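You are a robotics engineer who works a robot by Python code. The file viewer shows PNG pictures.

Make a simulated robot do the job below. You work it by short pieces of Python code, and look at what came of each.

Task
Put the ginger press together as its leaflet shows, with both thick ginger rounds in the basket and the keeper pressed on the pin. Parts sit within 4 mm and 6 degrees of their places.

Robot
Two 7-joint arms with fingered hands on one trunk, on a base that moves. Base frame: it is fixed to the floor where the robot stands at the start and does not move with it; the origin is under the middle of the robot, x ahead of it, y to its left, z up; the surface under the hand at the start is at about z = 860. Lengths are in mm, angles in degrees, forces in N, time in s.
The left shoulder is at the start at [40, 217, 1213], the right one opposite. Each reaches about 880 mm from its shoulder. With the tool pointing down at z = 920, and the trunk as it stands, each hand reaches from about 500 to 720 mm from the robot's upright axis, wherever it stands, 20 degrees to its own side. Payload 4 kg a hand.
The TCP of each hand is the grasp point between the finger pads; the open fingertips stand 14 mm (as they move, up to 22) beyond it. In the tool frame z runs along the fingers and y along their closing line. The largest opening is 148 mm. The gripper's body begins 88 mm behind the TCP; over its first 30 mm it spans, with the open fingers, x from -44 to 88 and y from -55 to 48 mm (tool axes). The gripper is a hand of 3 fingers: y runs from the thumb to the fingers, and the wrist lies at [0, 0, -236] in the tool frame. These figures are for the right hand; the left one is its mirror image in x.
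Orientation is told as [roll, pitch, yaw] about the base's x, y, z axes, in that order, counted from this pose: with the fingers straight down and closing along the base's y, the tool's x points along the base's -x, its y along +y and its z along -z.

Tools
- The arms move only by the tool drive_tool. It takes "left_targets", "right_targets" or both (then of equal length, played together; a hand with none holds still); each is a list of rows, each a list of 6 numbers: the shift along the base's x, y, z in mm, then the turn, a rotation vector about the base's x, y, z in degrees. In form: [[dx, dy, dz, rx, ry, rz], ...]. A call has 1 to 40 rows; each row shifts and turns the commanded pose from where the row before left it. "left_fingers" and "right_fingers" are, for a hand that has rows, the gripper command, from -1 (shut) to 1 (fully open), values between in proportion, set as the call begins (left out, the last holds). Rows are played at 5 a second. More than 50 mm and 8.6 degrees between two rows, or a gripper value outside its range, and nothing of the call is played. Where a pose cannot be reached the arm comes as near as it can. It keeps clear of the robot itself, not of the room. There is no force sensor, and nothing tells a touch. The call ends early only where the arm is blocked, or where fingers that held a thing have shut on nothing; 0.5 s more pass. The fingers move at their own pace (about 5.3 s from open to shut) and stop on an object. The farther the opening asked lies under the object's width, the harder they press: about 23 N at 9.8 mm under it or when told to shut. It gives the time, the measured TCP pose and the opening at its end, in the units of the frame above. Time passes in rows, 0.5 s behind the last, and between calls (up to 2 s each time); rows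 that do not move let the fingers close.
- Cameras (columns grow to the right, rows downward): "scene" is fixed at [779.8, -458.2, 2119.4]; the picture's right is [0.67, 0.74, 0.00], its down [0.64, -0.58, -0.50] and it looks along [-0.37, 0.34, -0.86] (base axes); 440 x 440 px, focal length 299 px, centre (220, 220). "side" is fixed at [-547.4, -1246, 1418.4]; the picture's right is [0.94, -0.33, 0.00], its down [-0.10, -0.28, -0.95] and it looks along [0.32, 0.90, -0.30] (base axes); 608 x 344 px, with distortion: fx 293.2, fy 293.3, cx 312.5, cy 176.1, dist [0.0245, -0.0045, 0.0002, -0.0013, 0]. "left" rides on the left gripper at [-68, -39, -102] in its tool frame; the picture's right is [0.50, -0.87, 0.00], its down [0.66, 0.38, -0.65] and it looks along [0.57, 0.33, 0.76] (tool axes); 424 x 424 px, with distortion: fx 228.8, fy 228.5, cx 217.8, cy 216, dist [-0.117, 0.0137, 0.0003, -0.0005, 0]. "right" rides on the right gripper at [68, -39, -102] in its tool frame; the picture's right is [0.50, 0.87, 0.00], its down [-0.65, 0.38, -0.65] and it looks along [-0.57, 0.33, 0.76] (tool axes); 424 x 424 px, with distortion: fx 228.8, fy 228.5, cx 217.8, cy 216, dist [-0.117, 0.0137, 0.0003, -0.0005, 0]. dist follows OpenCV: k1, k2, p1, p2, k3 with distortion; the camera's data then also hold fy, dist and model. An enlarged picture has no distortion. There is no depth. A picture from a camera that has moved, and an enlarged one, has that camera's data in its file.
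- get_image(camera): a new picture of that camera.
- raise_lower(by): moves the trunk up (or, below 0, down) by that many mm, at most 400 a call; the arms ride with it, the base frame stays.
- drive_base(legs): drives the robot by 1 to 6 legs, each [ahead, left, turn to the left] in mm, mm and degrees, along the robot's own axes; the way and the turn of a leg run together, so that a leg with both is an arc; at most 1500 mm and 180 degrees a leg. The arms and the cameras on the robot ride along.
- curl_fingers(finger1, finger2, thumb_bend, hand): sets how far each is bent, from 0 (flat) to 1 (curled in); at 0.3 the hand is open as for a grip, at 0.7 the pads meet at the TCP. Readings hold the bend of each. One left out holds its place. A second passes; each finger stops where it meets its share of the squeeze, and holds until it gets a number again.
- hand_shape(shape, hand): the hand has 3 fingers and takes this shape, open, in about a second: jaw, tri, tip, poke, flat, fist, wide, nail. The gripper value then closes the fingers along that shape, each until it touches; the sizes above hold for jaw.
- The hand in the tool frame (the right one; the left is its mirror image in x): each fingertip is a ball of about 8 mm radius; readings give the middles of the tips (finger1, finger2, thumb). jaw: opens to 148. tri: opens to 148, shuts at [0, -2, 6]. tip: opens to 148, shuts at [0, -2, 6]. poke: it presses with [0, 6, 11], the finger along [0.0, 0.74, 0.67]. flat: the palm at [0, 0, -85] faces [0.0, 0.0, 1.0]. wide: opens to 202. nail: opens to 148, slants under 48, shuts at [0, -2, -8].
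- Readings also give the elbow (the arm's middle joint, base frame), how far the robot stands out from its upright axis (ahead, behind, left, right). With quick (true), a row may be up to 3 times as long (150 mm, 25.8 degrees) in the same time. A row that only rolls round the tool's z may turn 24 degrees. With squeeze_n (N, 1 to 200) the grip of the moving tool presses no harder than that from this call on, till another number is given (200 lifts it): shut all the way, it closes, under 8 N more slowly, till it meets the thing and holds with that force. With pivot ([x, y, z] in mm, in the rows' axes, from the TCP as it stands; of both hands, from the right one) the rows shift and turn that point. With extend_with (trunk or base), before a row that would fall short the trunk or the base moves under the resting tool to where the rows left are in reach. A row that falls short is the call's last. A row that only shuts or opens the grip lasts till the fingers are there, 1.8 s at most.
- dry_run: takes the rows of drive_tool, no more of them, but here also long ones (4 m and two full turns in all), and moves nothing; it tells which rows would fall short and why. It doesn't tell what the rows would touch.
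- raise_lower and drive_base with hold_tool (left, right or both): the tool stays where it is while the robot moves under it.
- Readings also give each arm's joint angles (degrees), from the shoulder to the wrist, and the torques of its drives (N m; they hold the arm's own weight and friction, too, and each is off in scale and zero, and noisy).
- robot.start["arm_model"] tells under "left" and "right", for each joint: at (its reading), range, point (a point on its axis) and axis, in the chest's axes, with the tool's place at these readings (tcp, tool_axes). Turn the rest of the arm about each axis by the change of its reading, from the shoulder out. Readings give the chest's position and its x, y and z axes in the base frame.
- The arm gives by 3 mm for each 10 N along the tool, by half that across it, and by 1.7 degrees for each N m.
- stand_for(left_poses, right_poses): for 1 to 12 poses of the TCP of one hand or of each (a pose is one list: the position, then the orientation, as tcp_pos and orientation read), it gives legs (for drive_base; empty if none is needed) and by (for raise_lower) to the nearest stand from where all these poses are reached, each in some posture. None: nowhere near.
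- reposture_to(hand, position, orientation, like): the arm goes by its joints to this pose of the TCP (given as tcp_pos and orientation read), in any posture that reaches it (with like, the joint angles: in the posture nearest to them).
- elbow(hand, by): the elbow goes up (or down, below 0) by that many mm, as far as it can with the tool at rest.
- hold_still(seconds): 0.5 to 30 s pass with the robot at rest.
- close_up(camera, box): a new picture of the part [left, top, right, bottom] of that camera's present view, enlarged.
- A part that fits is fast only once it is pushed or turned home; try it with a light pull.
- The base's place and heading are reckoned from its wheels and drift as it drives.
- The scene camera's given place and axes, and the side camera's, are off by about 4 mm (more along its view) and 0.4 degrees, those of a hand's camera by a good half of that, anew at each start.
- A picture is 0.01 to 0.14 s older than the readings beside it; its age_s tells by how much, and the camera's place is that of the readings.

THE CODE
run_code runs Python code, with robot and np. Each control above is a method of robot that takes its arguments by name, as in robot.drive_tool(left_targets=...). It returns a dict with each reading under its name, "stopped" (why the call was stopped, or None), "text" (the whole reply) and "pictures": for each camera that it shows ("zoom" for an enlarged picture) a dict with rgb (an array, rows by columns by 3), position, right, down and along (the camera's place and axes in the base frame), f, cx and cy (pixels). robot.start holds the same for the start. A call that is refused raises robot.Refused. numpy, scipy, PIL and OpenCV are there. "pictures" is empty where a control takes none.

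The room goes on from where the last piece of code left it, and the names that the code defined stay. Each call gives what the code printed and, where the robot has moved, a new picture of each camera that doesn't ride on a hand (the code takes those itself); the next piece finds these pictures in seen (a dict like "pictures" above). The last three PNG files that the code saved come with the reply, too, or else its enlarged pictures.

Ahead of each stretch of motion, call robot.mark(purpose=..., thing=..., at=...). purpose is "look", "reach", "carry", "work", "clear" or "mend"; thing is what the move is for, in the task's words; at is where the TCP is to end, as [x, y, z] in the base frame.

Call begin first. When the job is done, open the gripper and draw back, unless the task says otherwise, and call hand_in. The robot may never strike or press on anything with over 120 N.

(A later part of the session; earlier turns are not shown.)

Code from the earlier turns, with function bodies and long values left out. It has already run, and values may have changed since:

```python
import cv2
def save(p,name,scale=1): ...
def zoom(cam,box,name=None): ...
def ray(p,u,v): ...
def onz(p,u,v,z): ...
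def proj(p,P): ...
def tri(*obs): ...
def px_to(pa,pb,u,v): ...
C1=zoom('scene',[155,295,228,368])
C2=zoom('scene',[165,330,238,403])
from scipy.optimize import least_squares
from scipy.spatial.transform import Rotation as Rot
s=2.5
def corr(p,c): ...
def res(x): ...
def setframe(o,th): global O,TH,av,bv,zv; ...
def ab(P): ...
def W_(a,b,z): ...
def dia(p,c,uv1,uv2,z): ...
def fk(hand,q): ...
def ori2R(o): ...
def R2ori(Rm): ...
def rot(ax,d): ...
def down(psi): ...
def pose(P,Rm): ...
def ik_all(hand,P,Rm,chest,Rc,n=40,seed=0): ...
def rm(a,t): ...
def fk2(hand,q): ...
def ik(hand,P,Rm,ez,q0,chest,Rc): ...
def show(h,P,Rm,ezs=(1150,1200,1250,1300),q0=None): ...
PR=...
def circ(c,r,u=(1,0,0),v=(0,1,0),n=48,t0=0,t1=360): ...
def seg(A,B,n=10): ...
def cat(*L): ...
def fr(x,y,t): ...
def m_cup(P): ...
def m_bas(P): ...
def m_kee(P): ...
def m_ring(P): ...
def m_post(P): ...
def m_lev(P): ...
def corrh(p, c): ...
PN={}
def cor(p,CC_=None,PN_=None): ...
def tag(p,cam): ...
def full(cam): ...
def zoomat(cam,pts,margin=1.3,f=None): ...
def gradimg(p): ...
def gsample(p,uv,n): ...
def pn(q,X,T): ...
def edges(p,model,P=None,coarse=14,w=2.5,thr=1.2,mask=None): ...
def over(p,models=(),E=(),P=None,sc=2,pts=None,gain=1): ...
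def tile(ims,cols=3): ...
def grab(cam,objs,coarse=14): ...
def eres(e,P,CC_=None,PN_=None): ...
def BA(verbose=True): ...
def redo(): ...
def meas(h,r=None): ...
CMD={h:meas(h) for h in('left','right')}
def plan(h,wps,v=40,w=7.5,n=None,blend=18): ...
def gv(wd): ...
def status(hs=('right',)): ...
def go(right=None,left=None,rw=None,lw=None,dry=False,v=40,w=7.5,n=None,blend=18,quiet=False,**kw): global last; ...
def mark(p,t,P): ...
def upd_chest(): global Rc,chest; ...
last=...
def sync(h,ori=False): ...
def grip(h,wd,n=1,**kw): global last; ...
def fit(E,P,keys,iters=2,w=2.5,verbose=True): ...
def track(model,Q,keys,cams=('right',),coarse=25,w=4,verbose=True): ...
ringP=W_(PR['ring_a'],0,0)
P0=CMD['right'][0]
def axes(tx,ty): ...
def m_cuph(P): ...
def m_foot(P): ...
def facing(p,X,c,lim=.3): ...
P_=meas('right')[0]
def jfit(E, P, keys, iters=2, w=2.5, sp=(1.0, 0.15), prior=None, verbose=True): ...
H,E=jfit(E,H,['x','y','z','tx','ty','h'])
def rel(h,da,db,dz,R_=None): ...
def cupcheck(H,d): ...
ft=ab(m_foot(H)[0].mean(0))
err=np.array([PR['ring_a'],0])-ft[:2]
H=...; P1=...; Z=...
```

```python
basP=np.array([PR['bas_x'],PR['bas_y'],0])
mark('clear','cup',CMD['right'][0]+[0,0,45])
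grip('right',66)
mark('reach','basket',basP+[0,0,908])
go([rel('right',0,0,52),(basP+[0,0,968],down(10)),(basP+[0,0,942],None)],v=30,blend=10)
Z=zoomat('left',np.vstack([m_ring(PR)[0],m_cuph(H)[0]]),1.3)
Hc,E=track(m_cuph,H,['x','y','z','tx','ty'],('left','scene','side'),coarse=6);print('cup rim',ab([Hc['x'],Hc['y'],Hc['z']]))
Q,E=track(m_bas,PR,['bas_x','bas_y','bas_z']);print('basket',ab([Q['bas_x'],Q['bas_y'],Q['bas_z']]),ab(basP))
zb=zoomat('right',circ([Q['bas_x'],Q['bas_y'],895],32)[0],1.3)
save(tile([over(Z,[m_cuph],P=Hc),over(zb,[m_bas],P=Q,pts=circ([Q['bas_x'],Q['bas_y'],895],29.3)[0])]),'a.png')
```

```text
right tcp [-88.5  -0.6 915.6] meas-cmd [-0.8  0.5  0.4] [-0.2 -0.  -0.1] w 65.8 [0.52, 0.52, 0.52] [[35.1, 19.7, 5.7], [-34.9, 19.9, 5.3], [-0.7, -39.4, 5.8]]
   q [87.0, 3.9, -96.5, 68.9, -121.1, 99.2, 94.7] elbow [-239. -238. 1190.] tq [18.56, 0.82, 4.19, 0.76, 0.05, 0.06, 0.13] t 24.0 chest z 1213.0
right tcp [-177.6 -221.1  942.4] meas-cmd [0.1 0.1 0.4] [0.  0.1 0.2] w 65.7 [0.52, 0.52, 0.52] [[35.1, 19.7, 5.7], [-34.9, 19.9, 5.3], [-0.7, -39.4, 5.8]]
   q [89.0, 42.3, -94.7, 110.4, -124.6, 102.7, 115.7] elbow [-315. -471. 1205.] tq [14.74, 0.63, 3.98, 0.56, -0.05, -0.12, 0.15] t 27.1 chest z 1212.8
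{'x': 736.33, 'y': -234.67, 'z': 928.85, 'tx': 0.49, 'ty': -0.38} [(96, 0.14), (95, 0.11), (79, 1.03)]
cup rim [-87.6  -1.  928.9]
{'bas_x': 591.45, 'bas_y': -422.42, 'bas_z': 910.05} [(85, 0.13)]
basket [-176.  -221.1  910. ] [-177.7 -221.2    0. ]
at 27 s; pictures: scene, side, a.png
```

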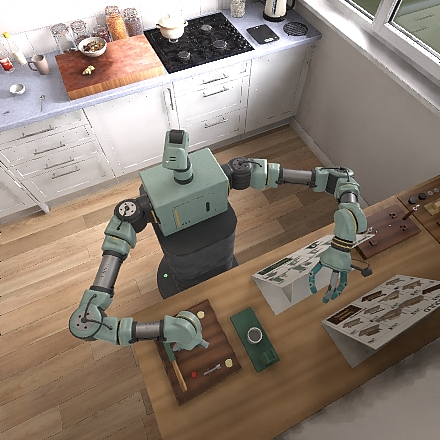

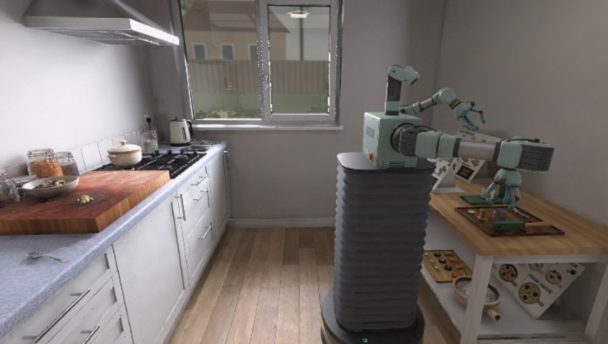

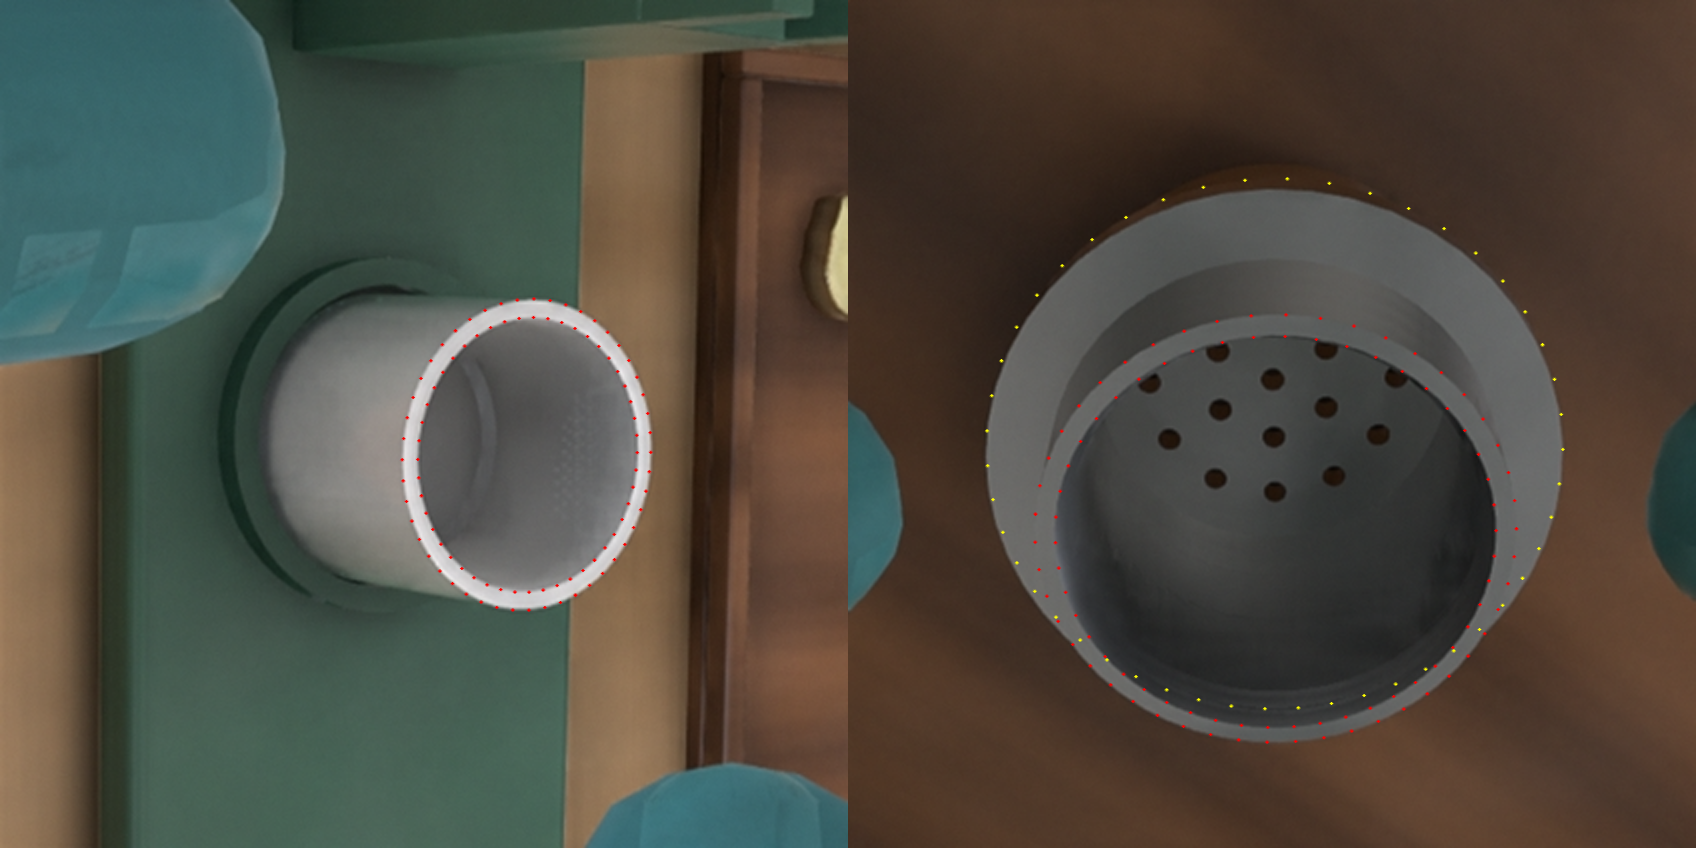

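```python
go([(W_(-176.8,-221.1,910),None)],v=16,rw=58)
Q,E=track(m_bas,PR,['bas_x','bas_y','bas_z']);c=np.array([Q['bas_x'],Q['bas_y'],Q['bas_z']]);print('basket',ab(c))
if np.linalg.norm((c-meas('right')[0])[:2])<3 and len(E[0]['idx'])>65:
    grip('right',30,squeeze_n=10)
    B=dict(PR,x=c[0],y=c[1],z=c[2],tx=0,ty=0,ro=PR['bas_ro'],ri=PR['bas_ri'],rf=PR['bas_ro'],h=41)
    B,E=track(m_cuph,B,['x','y','z','tx','ty']);print(ab([B['x'],B['y'],B['z']]))
Zs=zoomat('side',[c]);
save(tile([over(E[0]['p'],sc=1.5,gain=1.3),over(Zs,sc=4)[380:1016,800:1650]]),'a.png')
```

```text
right tcp [-178.3 -219.9  911.4] meas-cmd [-1.5  1.2  1.4] [0.  0.1 0.2] w 56.4 [0.54, 0.54, 0.55] [[31.5, 18.9, 5.7], [-31.7, 17.8, 5.7], [0.0, -36.2, 5.9]]
   q [85.2, 41.9, -95.4, 109.4, -127.0, 99.8, 116.9] elbow [-311. -467. 1186.] tq [14.77, 0.38, 4.12, 1.19, -0.08, -0.05, 0.19] t 28.4 chest z 1212.8
{'bas_x': 590.92, 'bas_y': -420.61, 'bas_z': 911.06} [(86, 0.12)]
basket [-177.  -219.5  911.1]
right tcp [-178.3 -220.1  910.9] meas-cmd [-1.5  1.   0.9] [0.  0.1 0.2] w 39.0 [0.59, 0.59, 0.6] [[24.8, 15.1, 5.8], [-24.3, 14.7, 6.6], [-0.3, -25.9, 6.3]]
   q [85.1, 41.9, -95.4, 109.4, -127.1, 99.7, 117.0] elbow [-311. -467. 1186.] tq [15.49, 0.4, 5.08, 0.89, 0.05, 0.03, 0.2] t 29.6 chest z 1212.8
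{'x': 590.72, 'y': -418.97, 'z': 911.71, 'tx': -0.01, 'ty': 0.08} [(76, 0.1)]
[-177.6 -218.   911.7]
at 30 s; pictures: scene, side, a.png
```

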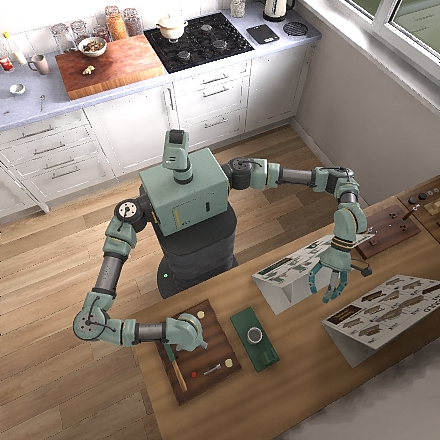

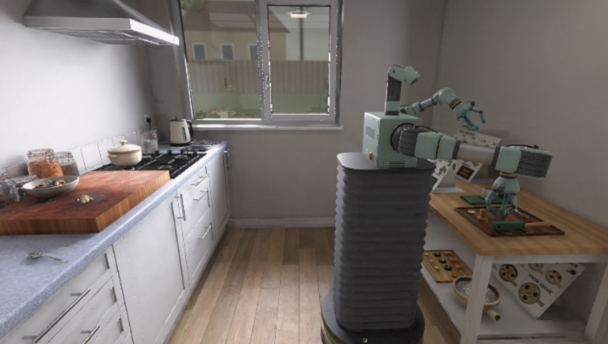

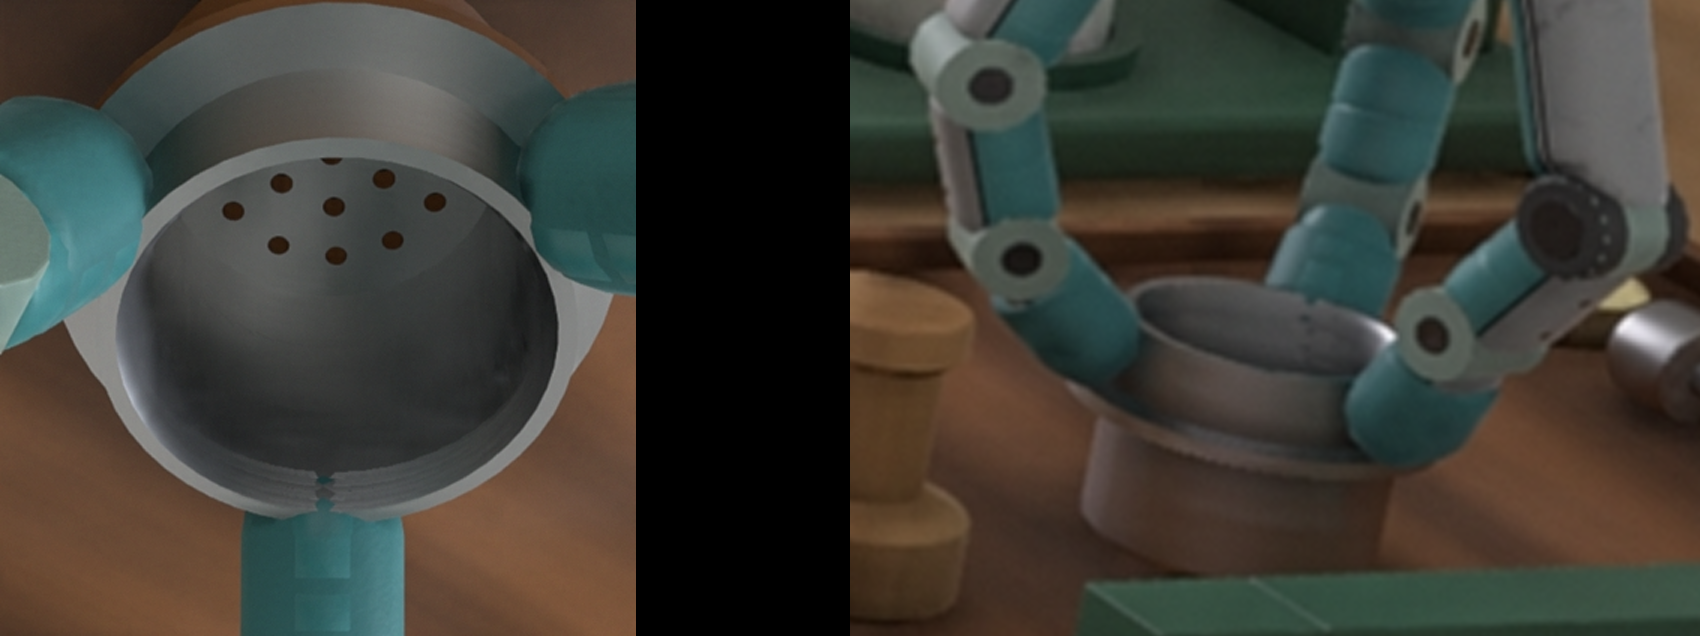

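```python
PR2=dict(PR,cup_x=Hc['x'],cup_y=Hc['y'],cup_z=928.2)
cupC=np.array([Hc['x'],Hc['y'],0])
P_,R_=meas('right');offB=R_.T@(np.array([B['x'],B['y'],B['z']])-P_)
o=down(30)@offB;o[2]=0
mark('carry','basket',cupC+[0,0,942])
go([rel('right',0,0,45),(W_(-150,-150,990),down(17)),(cupC-o+[0,0,992],down(30)),(cupC-o+[0,0,973],None)],v=30,blend=12)
def bascheck(B):
    P_,R_=meas('right');c=P_+R_@offB
    B=dict(B,x=c[0],y=c[1],z=c[2],cup_x=PR2['cup_x'],cup_y=PR2['cup_y'],cup_z=PR2['cup_z']);E=[]
    Z=[zoomat(c,np.vstack([m_cup(PR2)[0],m_cuph(B)[0]]),1.3) for c in('right','left','side')]
    for z in Z:
        cs=12 if z['cam']!='side' else 2
        X=m_cup(PR2)[0];E.append(edges(z,m_cup,B,coarse=cs,mask=facing(z,X,X.mean(0),.3)))
        E.append(edges(z,m_cuph,B,coarse=cs))
    B,E=jfit(E,B,['x','y','z','tx','ty','cup_z'])
    print('rim',ab([B['x'],B['y'],B['z']]),'foot',ab(m_foot(B)[0].mean(0)),'cup',ab(cupC))
    save(tile([over(z,[m_cuph,m_foot],P=B,sc=1.5,pts=m_cup(B)[0],gain=1.3) for z in Z[:2]]+[over(Z[2],[m_cuph,m_foot],P=B,sc=4,pts=m_cup(B)[0])[380:1016,900:1536]]),'a.png')
    return B
B=bascheck(B)
```

```text
right tcp [-87.8  -3.1 974.8] meas-cmd [-0.3  0.1  1.8] [-0.1  0.1 -0. ] w 38.7 [0.59, 0.59, 0.6] [[24.8, 15.1, 5.8], [-24.3, 14.7, 6.6], [-0.3, -25.9, 6.3]]
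   q [93.5, 4.6, -96.2, 70.5, -117.2, 103.1, 93.2] elbow [-239. -244. 1233.] tq [18.67, 1.35, 4.38, 0.08, 0.04, -0.07, 0.1] t 32.8 chest z 1211.4
{'x': 734.53, 'y': -234.86, 'z': 973.47, 'tx': -0.11, 'ty': -0.08, 'cup_z': 927.48} [('right', 32, 0.11), ('right', 82, 0.13), ('left', 31, 0.14), ('left', 74, 0.14), ('side', 35, 0.74), ('side', 80, 0.88)] [('left', [0.03, 0.37, -0.08, 0.03, 0.01, -0.01]), ('right', [-0.36, -0.22, -0.56, 0.01, 0.01, 0.0])]
rim [-89.2  -1.7 973.5] foot [-89.2  -1.8 932.5] cup [-87.6  -1.    0. ]
at 33 s; pictures: scene, side, a.png
```

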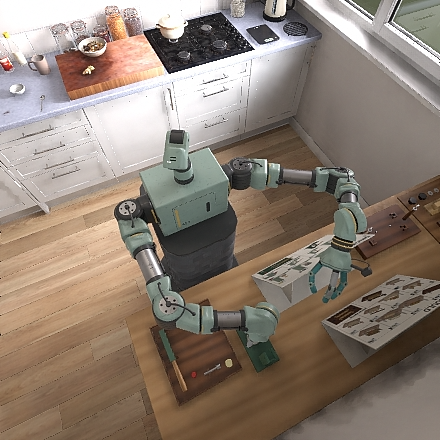

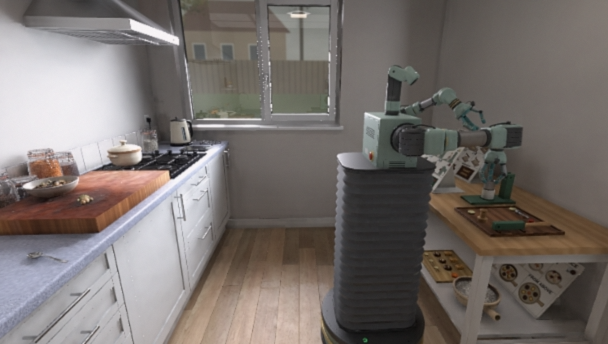

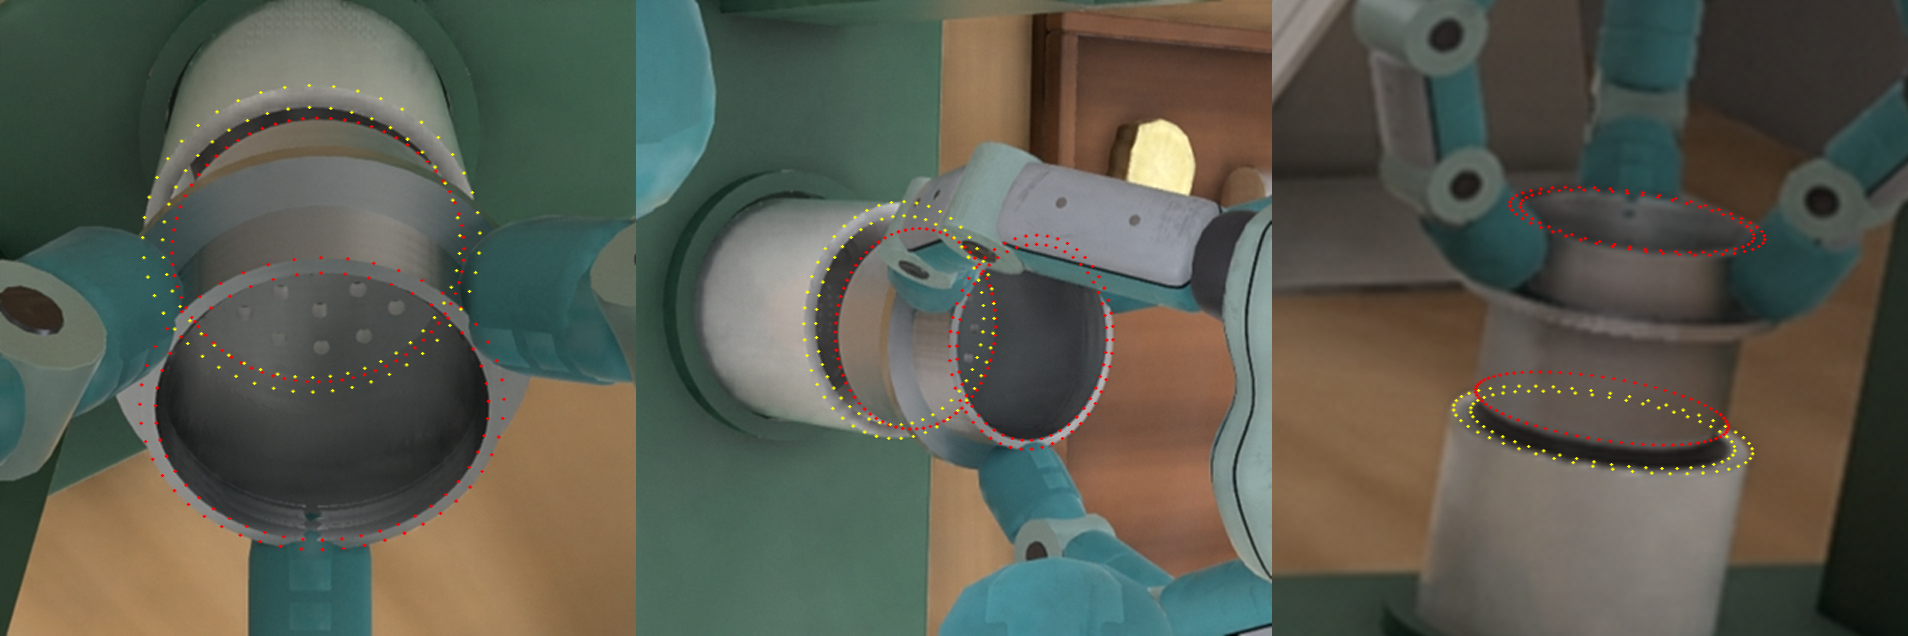

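```python
go([rel('right',1.5,0.8,-2.5),rel('right',1.7,0.9,-10)],v=3.5,blend=0)
B=bascheck(B)
if B['z']<966 and abs(B['tx'])<1.5 and abs(B['ty'])<1.5:
    e=(ab([B['cup_x'],B['cup_y'],0])-ab([B['x'],B['y'],0]))*.6
    go([rel('right',e[0],e[1],942-B['z'])],v=8)
    B,E=track(m_cuph,dict(B,z=942),['x','y','z','tx','ty'],('right','left','side'));print(ab([B['x'],B['y'],B['z']]))
    save(over(E[2]['p'],sc=4)[380:1116,800:1636],'b.png')
```

```text
right tcp [-85.5  -3.5 963.5] meas-cmd [ 0.3 -1.2  0.5] [ 0.  0. -0.] w 38.9 [0.59, 0.59, 0.6] [[24.8, 15.1, 5.8], [-24.3, 14.7, 6.6], [-0.3, -25.9, 6.3]]
   q [92.5, 4.4, -96.5, 70.0, -117.6, 102.2, 93.3] elbow [-235. -242. 1222.] tq [18.62, 0.25, 4.31, -0.22, 0.0, -0.03, 0.15] t 34.3 chest z 1211.4
{'x': 736.24, 'y': -235.2, 'z': 963.42, 'tx': -0.12, 'ty': -0.07, 'cup_z': 927.46} [('right', 29, 0.36), ('right', 81, 0.12), ('left', 23, 0.19), ('left', 71, 0.13), ('side', 34, 0.62), ('side', 84, 0.63)] [('left', [-0.04, 0.31, 0.01, 0.04, 0.01, -0.02]), ('right', [-1.14, -0.97, -0.6, -0.06, 0.06, 0.0])]
rim [-87.5  -1.6 963.4] foot [-87.4  -1.7 922.4] cup [-87.6  -1.    0. ]
right tcp [-84.6  -1.9 945.1] meas-cmd [1.2 0.1 3.5] [ 0.  0. -0.] w 38.9 [0.59, 0.59, 0.6] [[24.8, 15.1, 5.8], [-23.1, 14.1, 6.1], [-0.3, -25.9, 6.3]]
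   q [90.5, 4.0, -97.0, 68.9, -118.3, 100.4, 93.6] elbow [-236. -241. 1214.] tq [17.82, -0.09, 3.45, 0.35, 0.11, -0.15, 0.03] t 35.7 chest z 1211.7
{'x': 737.88, 'y': -235.0, 'z': 946.79, 'tx': -0.3, 'ty': 0.74} [(75, 0.34), (72, 0.89), (34, 1.03)]
[-86.   -0.9 946.8]
at 36 s; pictures: scene, side, a.png, b.png
```

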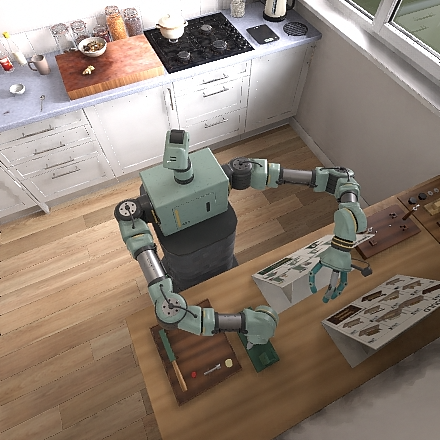

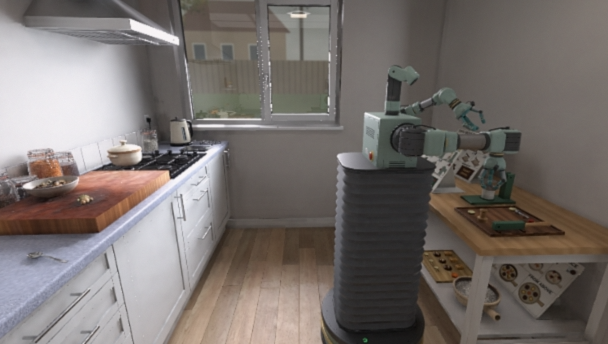

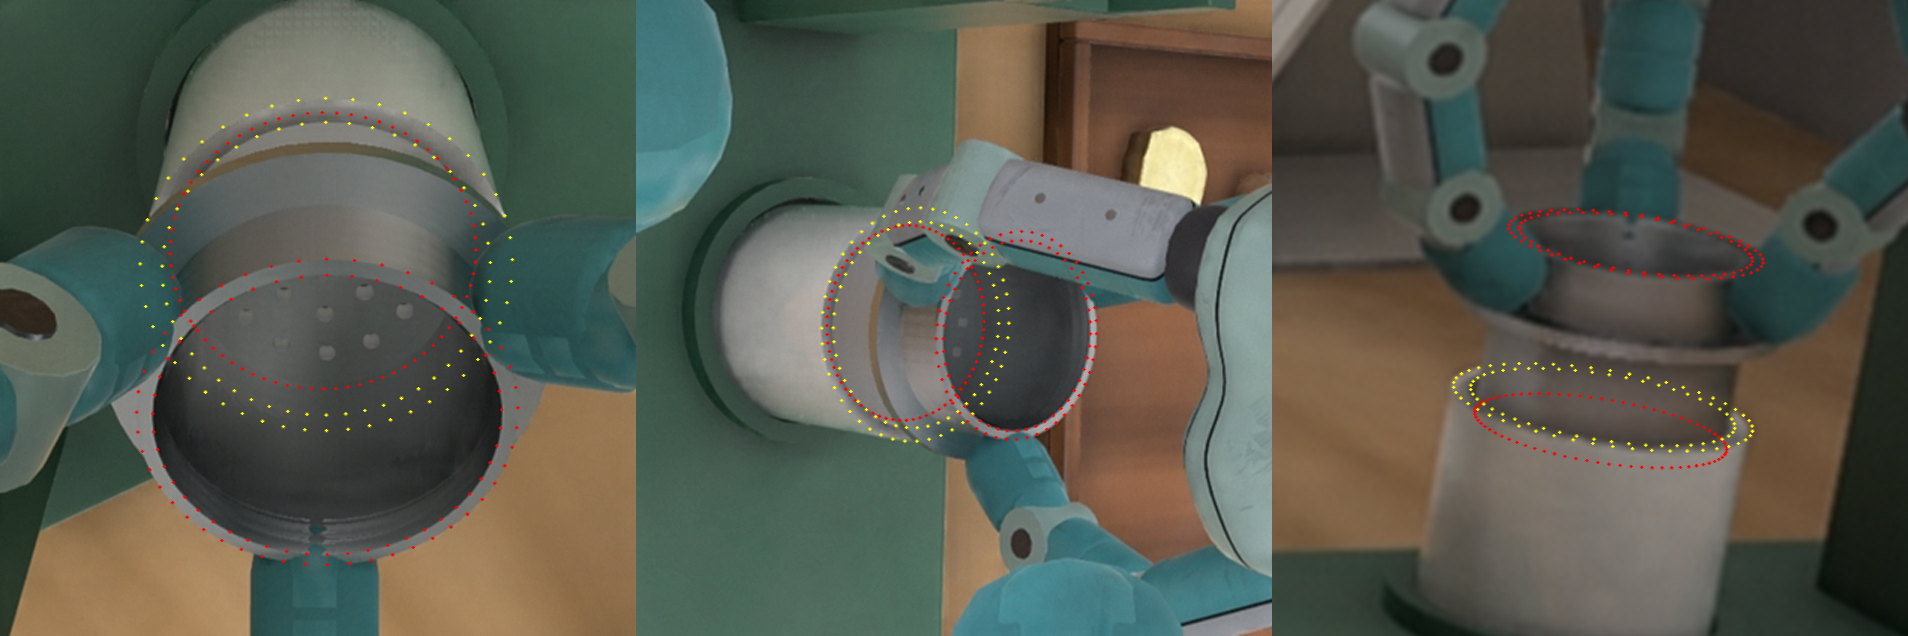

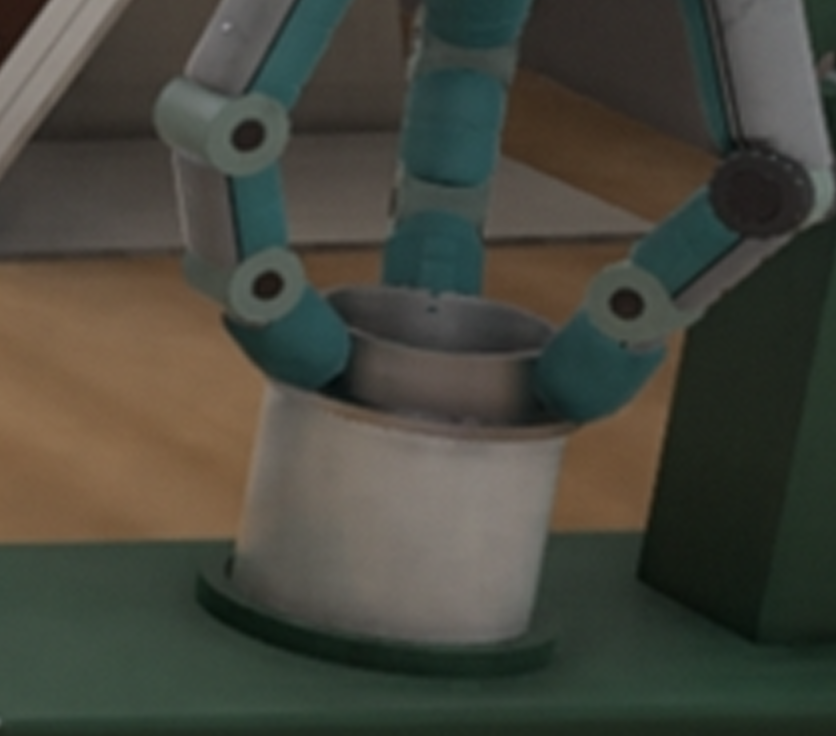

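```python
tC1=cor(tag(C1,'scene'));tC2=cor(tag(C2,'scene'))
print('tray inner edges',[ab(onz(tC1,u/s,v/s,875)) for u,v in[(790,75),(400,278),(1000,510)]],[ab(onz(tC2,u/s,v/s,875)) for u,v in[(1000,665),(500,955)]])
g1=onz(tC1,690/s,299/s,877.3);g2=onz(tC2,962/s,498/s,877.3);plu=onz(tC1,398/s,397/s,921.7);print(ab(g1),ab(g2),ab(plu))
mark('clear','basket',CMD['right'][0]+[0,0,30])
go([rel('right',0,0,3)],rw=54,n=2)
mark('reach','first ginger round',g1*[1,1,0]+[0,0,881])
go([rel('right',0,0,30),(W_(-150,-60,975),down(50)),(g1*[1,1,0]+[0,0,940],down(90)),(g1*[1,1,0]+[0,0,905],None)],v=32,blend=10)
def m_disc(P):return circ([P['x'],P['y'],P['z']],P['r'])
G=dict(x=g1[0],y=g1[1],z=877.3,r=13.7)
zg=zoomat('right',m_disc(G)[0],2.5)
B,E=track(m_cuph,dict(B,z=946),['x','y','z','tx','ty'],('left','scene','side'),coarse=8);print('basket',ab([B['x'],B['y'],B['z']]))
save(tile([over(zg,[m_disc],P=G,gain=1.3),over(E[0]['p'],[m_cuph],P=B)]),'a.png')
```

```text
tray inner edges [array([-300.5, -100.5,  875. ]), array([-297.9, -218.5,  875. ]), array([-171.9, -100. ,  875. ])] [array([ -12. , -138.6,  875. ]), array([ -10.7, -274.4,  875. ])]
[-257.3 -150.6  877.3] [ -49.2 -130.   877.3] [-258.6 -230.1  921.7]
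right tcp [-86.4  -2.  944.6] meas-cmd [-0.6  0.   0. ] [ 0.  0. -0.] w 52.6 [0.55, 0.55, 0.56] [[30.9, 17.4, 5.3], [-30.9, 18.0, 6.1], [-0.1, -34.8, 5.6]]
   q [90.6, 4.1, -96.9, 69.4, -118.3, 100.6, 93.9] elbow [-237. -241. 1214.] tq [19.41, 1.22, 3.91, 0.32, 0.05, 0.05, 0.11] t 36.7 chest z 1211.9
right tcp [-256.7 -151.3  906.2] meas-cmd [ 0.6 -0.7  1.2] [0.1 0.1 0.1] w 52.6 [0.55, 0.55, 0.56] [[29.5, 16.3, 5.8], [-30.9, 18.0, 6.1], [-0.1, -34.8, 5.6]]
   q [91.4, 33.6, -106.3, 125.0, -125.3, 91.2, 64.9] elbow [-281. -421. 1212.] tq [14.25, 0.08, 3.85, 0.91, -0.06, -0.1, 0.21] t 39.8 chest z 1211.4
{'x': 737.56, 'y': -235.17, 'z': 945.84, 'tx': 0.39, 'ty': -0.36} [(94, 0.22), (57, 0.34), (46, 0.95)]
basket [-86.2  -1.2 945.8]
at 40 s; pictures: scene, side, a.png
```

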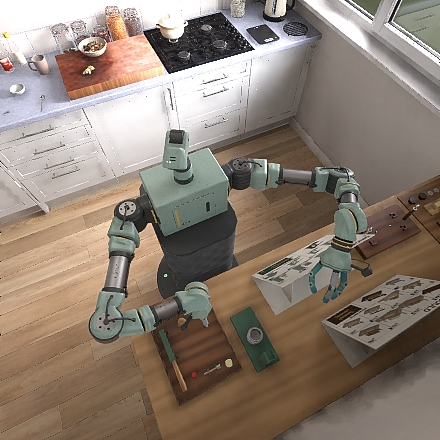

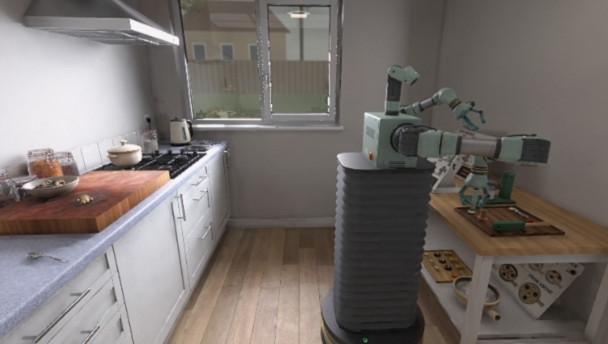

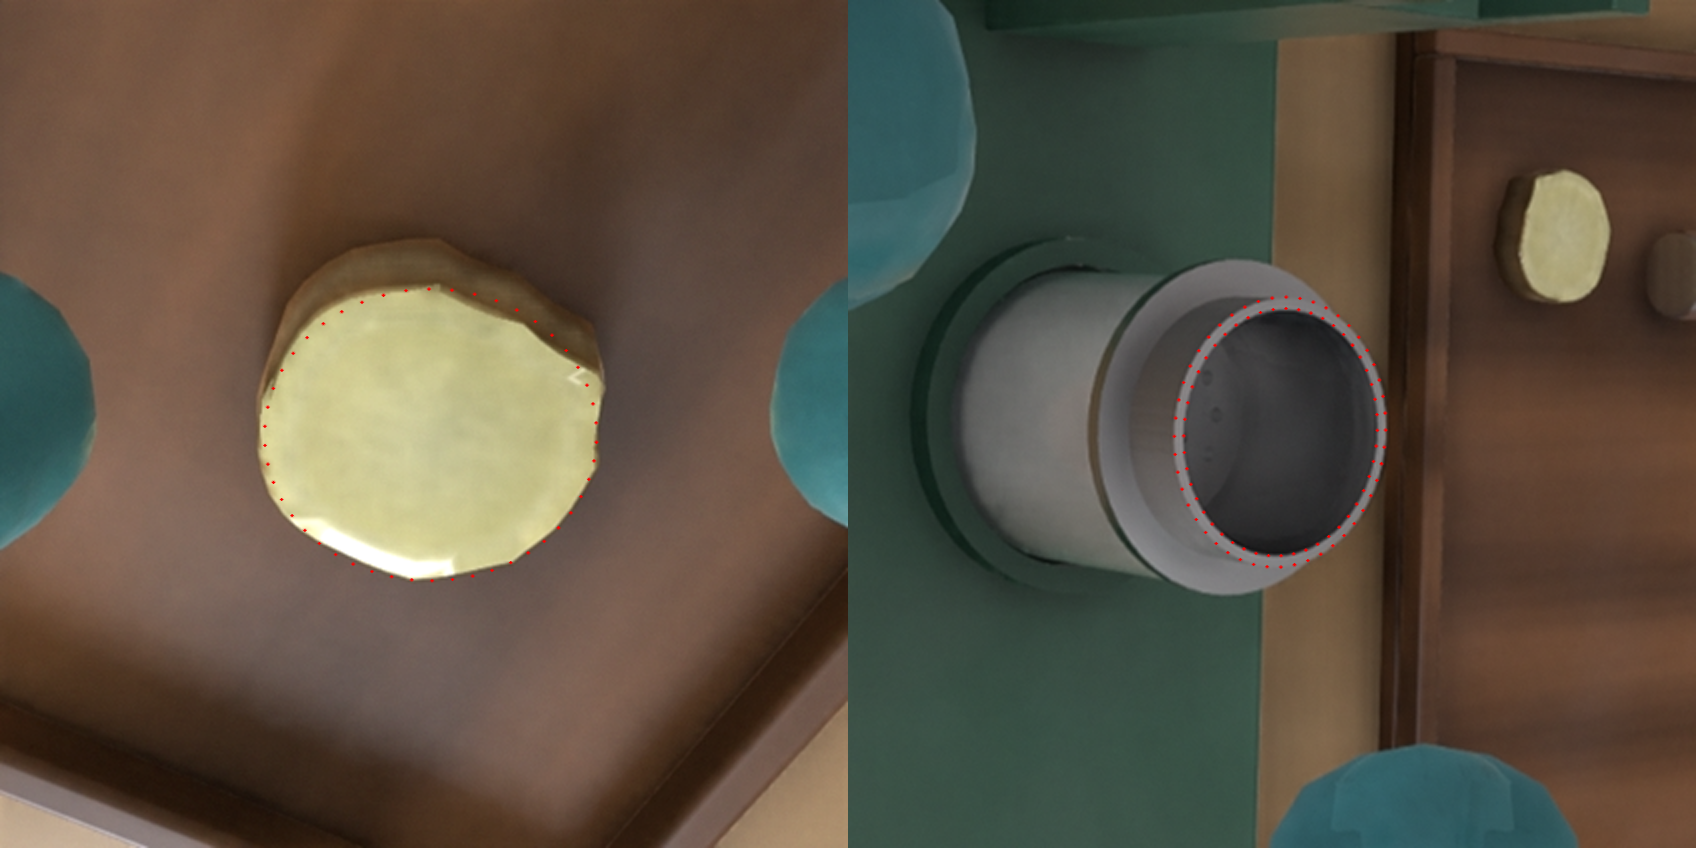

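```python
def blob(p,z):
    im=p['rgb'].astype(float);r,g,b=im[...,0],im[...,1],im[...,2]
    m=((g>.88*r)&(g<1.12*r)&(b<.85*g)&(g>80)).astype(np.uint8)
    m=cv2.morphologyEx(m,cv2.MORPH_OPEN,np.ones((5,5)))
    cs,_=cv2.findContours(m,cv2.RETR_EXTERNAL,cv2.CHAIN_APPROX_NONE);c=cv2.convexHull(max(cs,key=cv2.contourArea))[:,0]
    q=cor(p);Pw=np.array([onz(q,u+.5,v+.5,z)[:2] for u,v in c],np.float32);M=cv2.moments(Pw)
    return np.array([M['m10']/M['m00'],M['m01']/M['m00'],z]),np.sqrt(abs(M['m00'])/np.pi)
def sidecrop(P,sc=4,w=850,h=636,cam='side',**kw):
    z=zoomat(cam,[P]);u=proj(cor(z),P)[0]*sc;im=over(z,sc=sc,**kw);x=int(np.clip(u[0]-w/2,0,im.shape[1]-w));y=int(np.clip(u[1]-h/2,0,im.shape[0]-h));return im[y:y+h,x:x+w]
print(ab(blob(zg,877.3)[0]))
go([(g1*[1,1,0]+[0,0,880.3]-.6*av,None)],v=12,rw=42)
zg=zoomat('right',m_disc(G)[0],2.5);c,rr=blob(zg,877.3);print(ab(c),rr)
if np.linalg.norm((c-meas('right')[0])[:2])<3.5:
    grip('right',10,squeeze_n=5)
    zg=zoomat('right',m_disc(G)[0],2.5)
save(tile([over(zg,sc=1.5,gain=1.3),sidecrop(g1+[0,0,15],gain=1.3)]),'a.png')
```

```text
[-257.  -151.   877.3]
right tcp [-259.  -152.1  882.7] meas-cmd [-1.1 -1.5  2.4] [ 0.1 -0.   0.1] w 41.9 [0.59, 0.59, 0.58] [[24.8, 14.9, 5.7], [-25.3, 14.8, 6.0], [0.3, -29.6, 5.0]]
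   q [88.6, 33.4, -107.8, 123.8, -128.2, 89.6, 65.4] elbow [-281. -420. 1198.] tq [14.07, 0.05, 3.44, 1.83, -0.03, -0.06, 0.21] t 41.1 chest z 1211.4
[-256.7 -150.7  877.3] 13.64224914615949
right tcp [-259.  -152.2  882.5] meas-cmd [-1.1 -1.6  2.2] [ 0.1 -0.   0.1] w 25.8 [0.63, 0.63, 0.63] [[18.3, 10.6, 5.0], [-17.8, 10.2, 4.9], [-0.3, -20.2, 6.5]]
   q [88.5, 33.4, -107.8, 123.8, -128.2, 89.6, 65.5] elbow [-281. -420. 1198.] tq [14.38, 0.3, 3.83, 1.86, -0.06, 0.0, 0.22] t 42.1 chest z 1211.4
at 42 s; pictures: scene, side, a.png
```

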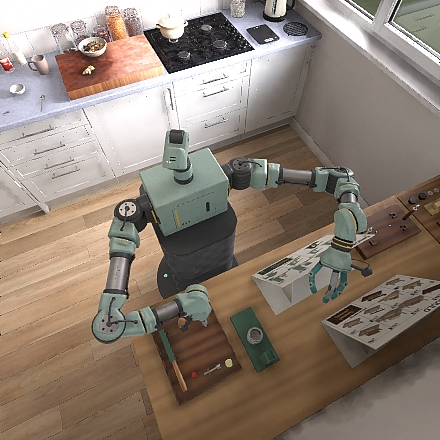

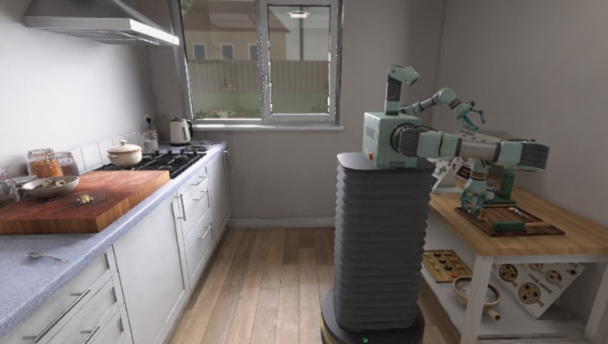

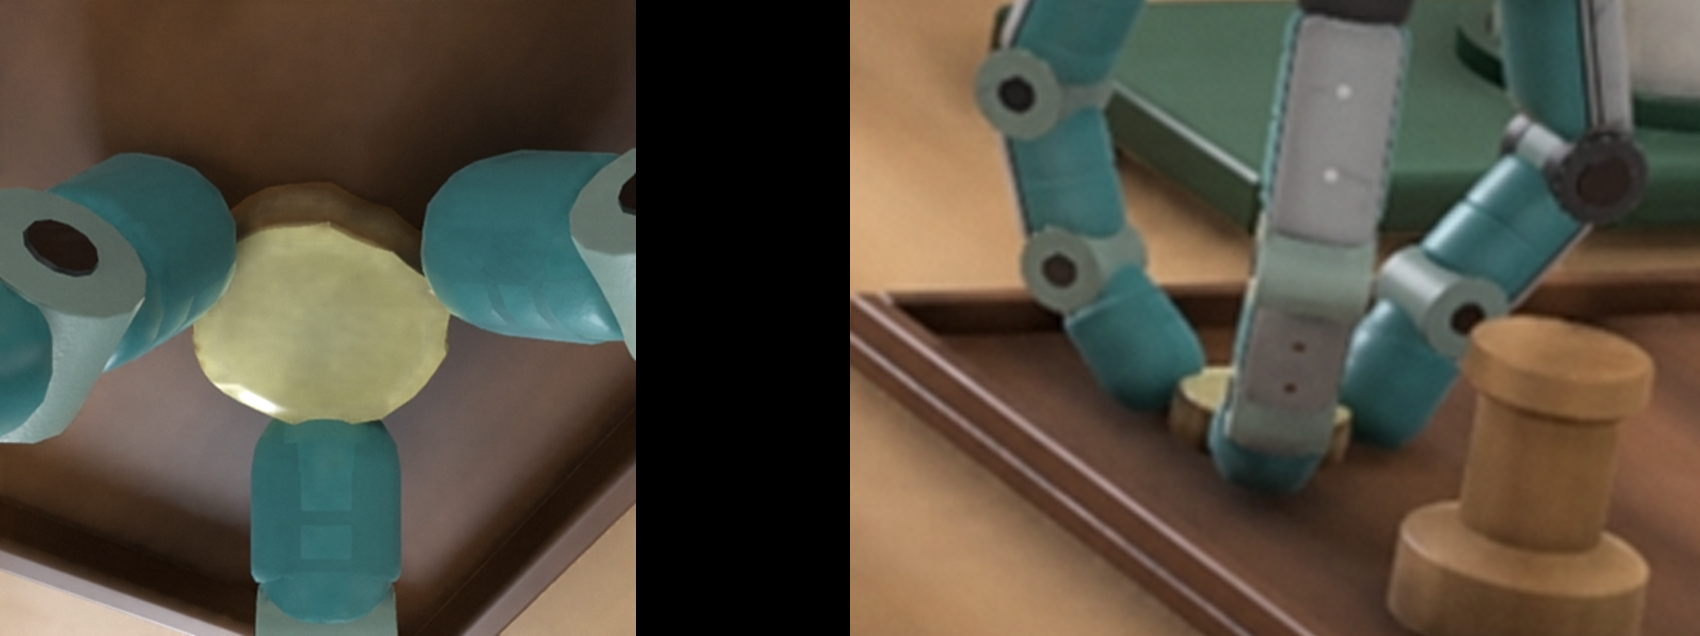

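```python
basC=np.array([B['x'],B['y'],0])
mark('carry','first ginger round',basC+[0,0,960])
go([rel('right',0,0,16)],v=8)
P_=meas('right')[0];zg=zoomat('right',circ(P_-[0,0,5],14)[0],2.5);c,rr=blob(zg,P_[2]-5.2);print(ab(c)-ab(P_),rr)
ims=[over(zg,sc=1.5,gain=1.3)]
if last['right_gripper_width']>22 and np.linalg.norm((c-P_)[:2])<4:
    go([rel('right',0,5,45),(W_(-160,-50,980),down(45)),(basC+[0,0,976],down(30)),(basC+[-.5,-.5,960],None)],v=28,blend=10)
    P_=meas('right')[0];zg=zoomat('right',circ(P_-[0,0,10],14)[0],2.5);c,rr=blob(zg,P_[2]-5.2);print(ab(c),rr)
    ims+=[over(zg,[m_cuph],P=B,sc=1.5,gain=1.3),sidecrop(P_,w=636,gain=1.3)]
save(tile(ims),'a.png')
```

```text
right tcp [-258.3 -150.9  897.2] meas-cmd [-0.4 -0.3  0.9] [ 0.1 -0.   0.1] w 25.3 [0.63, 0.63, 0.63] [[18.4, 9.4, 5.8], [-17.8, 10.2, 4.9], [-0.3, -20.2, 6.5]]
   q [90.2, 33.5, -106.7, 124.6, -126.6, 90.9, 65.2] elbow [-282. -421. 1203.] tq [15.05, -0.09, 3.97, 0.89, 0.08, 0.01, 0.16] t 43.5 chest z 1211.4
[ 0.3  0.9 -5.2] 13.687401639759502
right tcp [-88.4  -3.3 958.7] meas-cmd [-1.8 -1.5 -1.3] [ 0.  -0.2  0.2] w 28.1 [0.64, 0.63, 0.62] [[18.2, 9.9, 5.0], [-17.8, 10.2, 4.9], [0.0, -20.4, 5.6]]
   q [91.7, 4.4, -95.8, 70.1, -118.8, 102.5, 93.3] elbow [-236. -243. 1219.] tq [18.42, 0.67, 3.87, 0.6, -0.08, -0.13, 0.18] t 46.9 chest z 1212.0
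[-84.9   0.2 953.5] 13.946330652112858
at 47 s; pictures: scene, side, a.png
```

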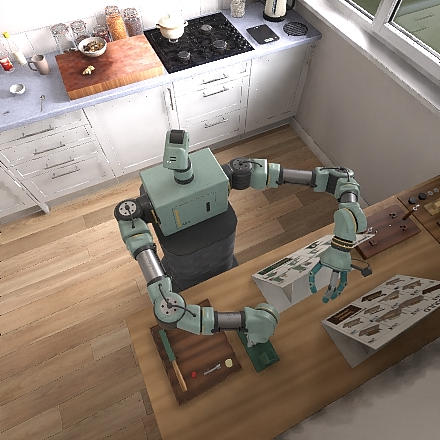

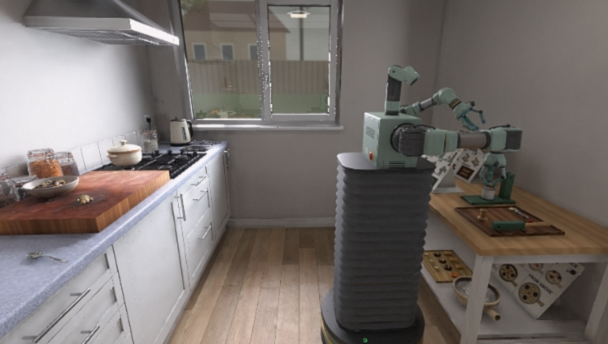

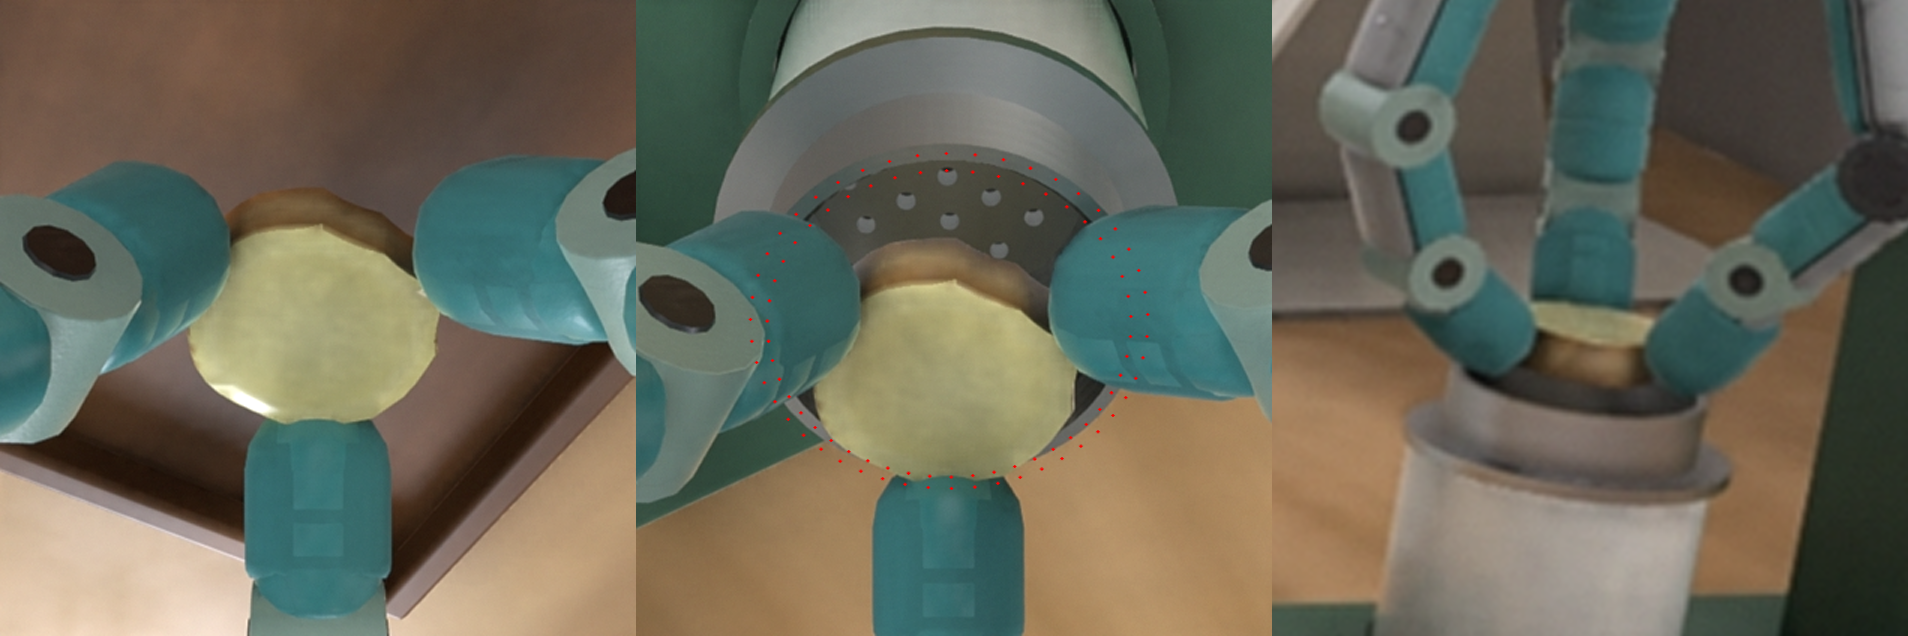

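```python
mark('clear','first ginger round',basC+[0,0,980])
grip('right',42)
zg=zoomat('right',circ(basC+[0,0,930],30)[0],1.3)
mark('reach','second ginger round',g2*[1,1,0]+[0,0,881])
go([rel('right',0,0,22),(W_(-86,-70,980),down(30)),(g2*[1,1,0]+[0,0,945],None),(g2*[1,1,0]+[0,0,903],None)],v=30,blend=10)
G=dict(x=g2[0],y=g2[1],z=877.3,r=13.7)
zg2=zoomat('right',m_disc(G)[0],2.5);c,rr=blob(zg2,877.3);print(ab(c),rr)
save(tile([over(zg,sc=1.5,gain=1.3),over(zg2,[m_disc],P=G,sc=1.5,gain=1.3),sidecrop(basC+[0,0,930],w=636,cam='scene',gain=1.2)]),'a.png')
```

```text
right tcp [-88.3  -3.5 958.8] meas-cmd [-1.7 -1.7 -1.2] [ 0.1 -0.3  0.2] w 42.0 [0.59, 0.59, 0.59] [[24.5, 14.7, 6.2], [-24.7, 13.9, 5.9], [-0.5, -28.6, 5.9]]
   q [91.7, 4.4, -95.8, 70.1, -118.8, 102.5, 93.3] elbow [-236. -243. 1219.] tq [18.89, 0.14, 4.16, 0.11, 0.01, 0.09, 0.14] t 48.2 chest z 1212.0
right tcp [ -50.2 -130.   906.1] meas-cmd [-1.   0.   3.1] [-0.   0.1 -0. ] w 42.0 [0.59, 0.59, 0.59] [[24.5, 14.7, 6.2], [-24.7, 13.9, 5.9], [-0.5, -28.6, 5.9]]
   q [87.1, 17.8, -98.4, 69.8, -118.7, 96.2, 82.8] elbow [-247. -328. 1190.] tq [18.64, 1.13, 3.28, 0.85, -0.02, -0.12, 0.23] t 50.8 chest z 1212.5
[ -47.9 -129.4  877.3] 13.765687606510268
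at 51 s; pictures: scene, side, a.png
```

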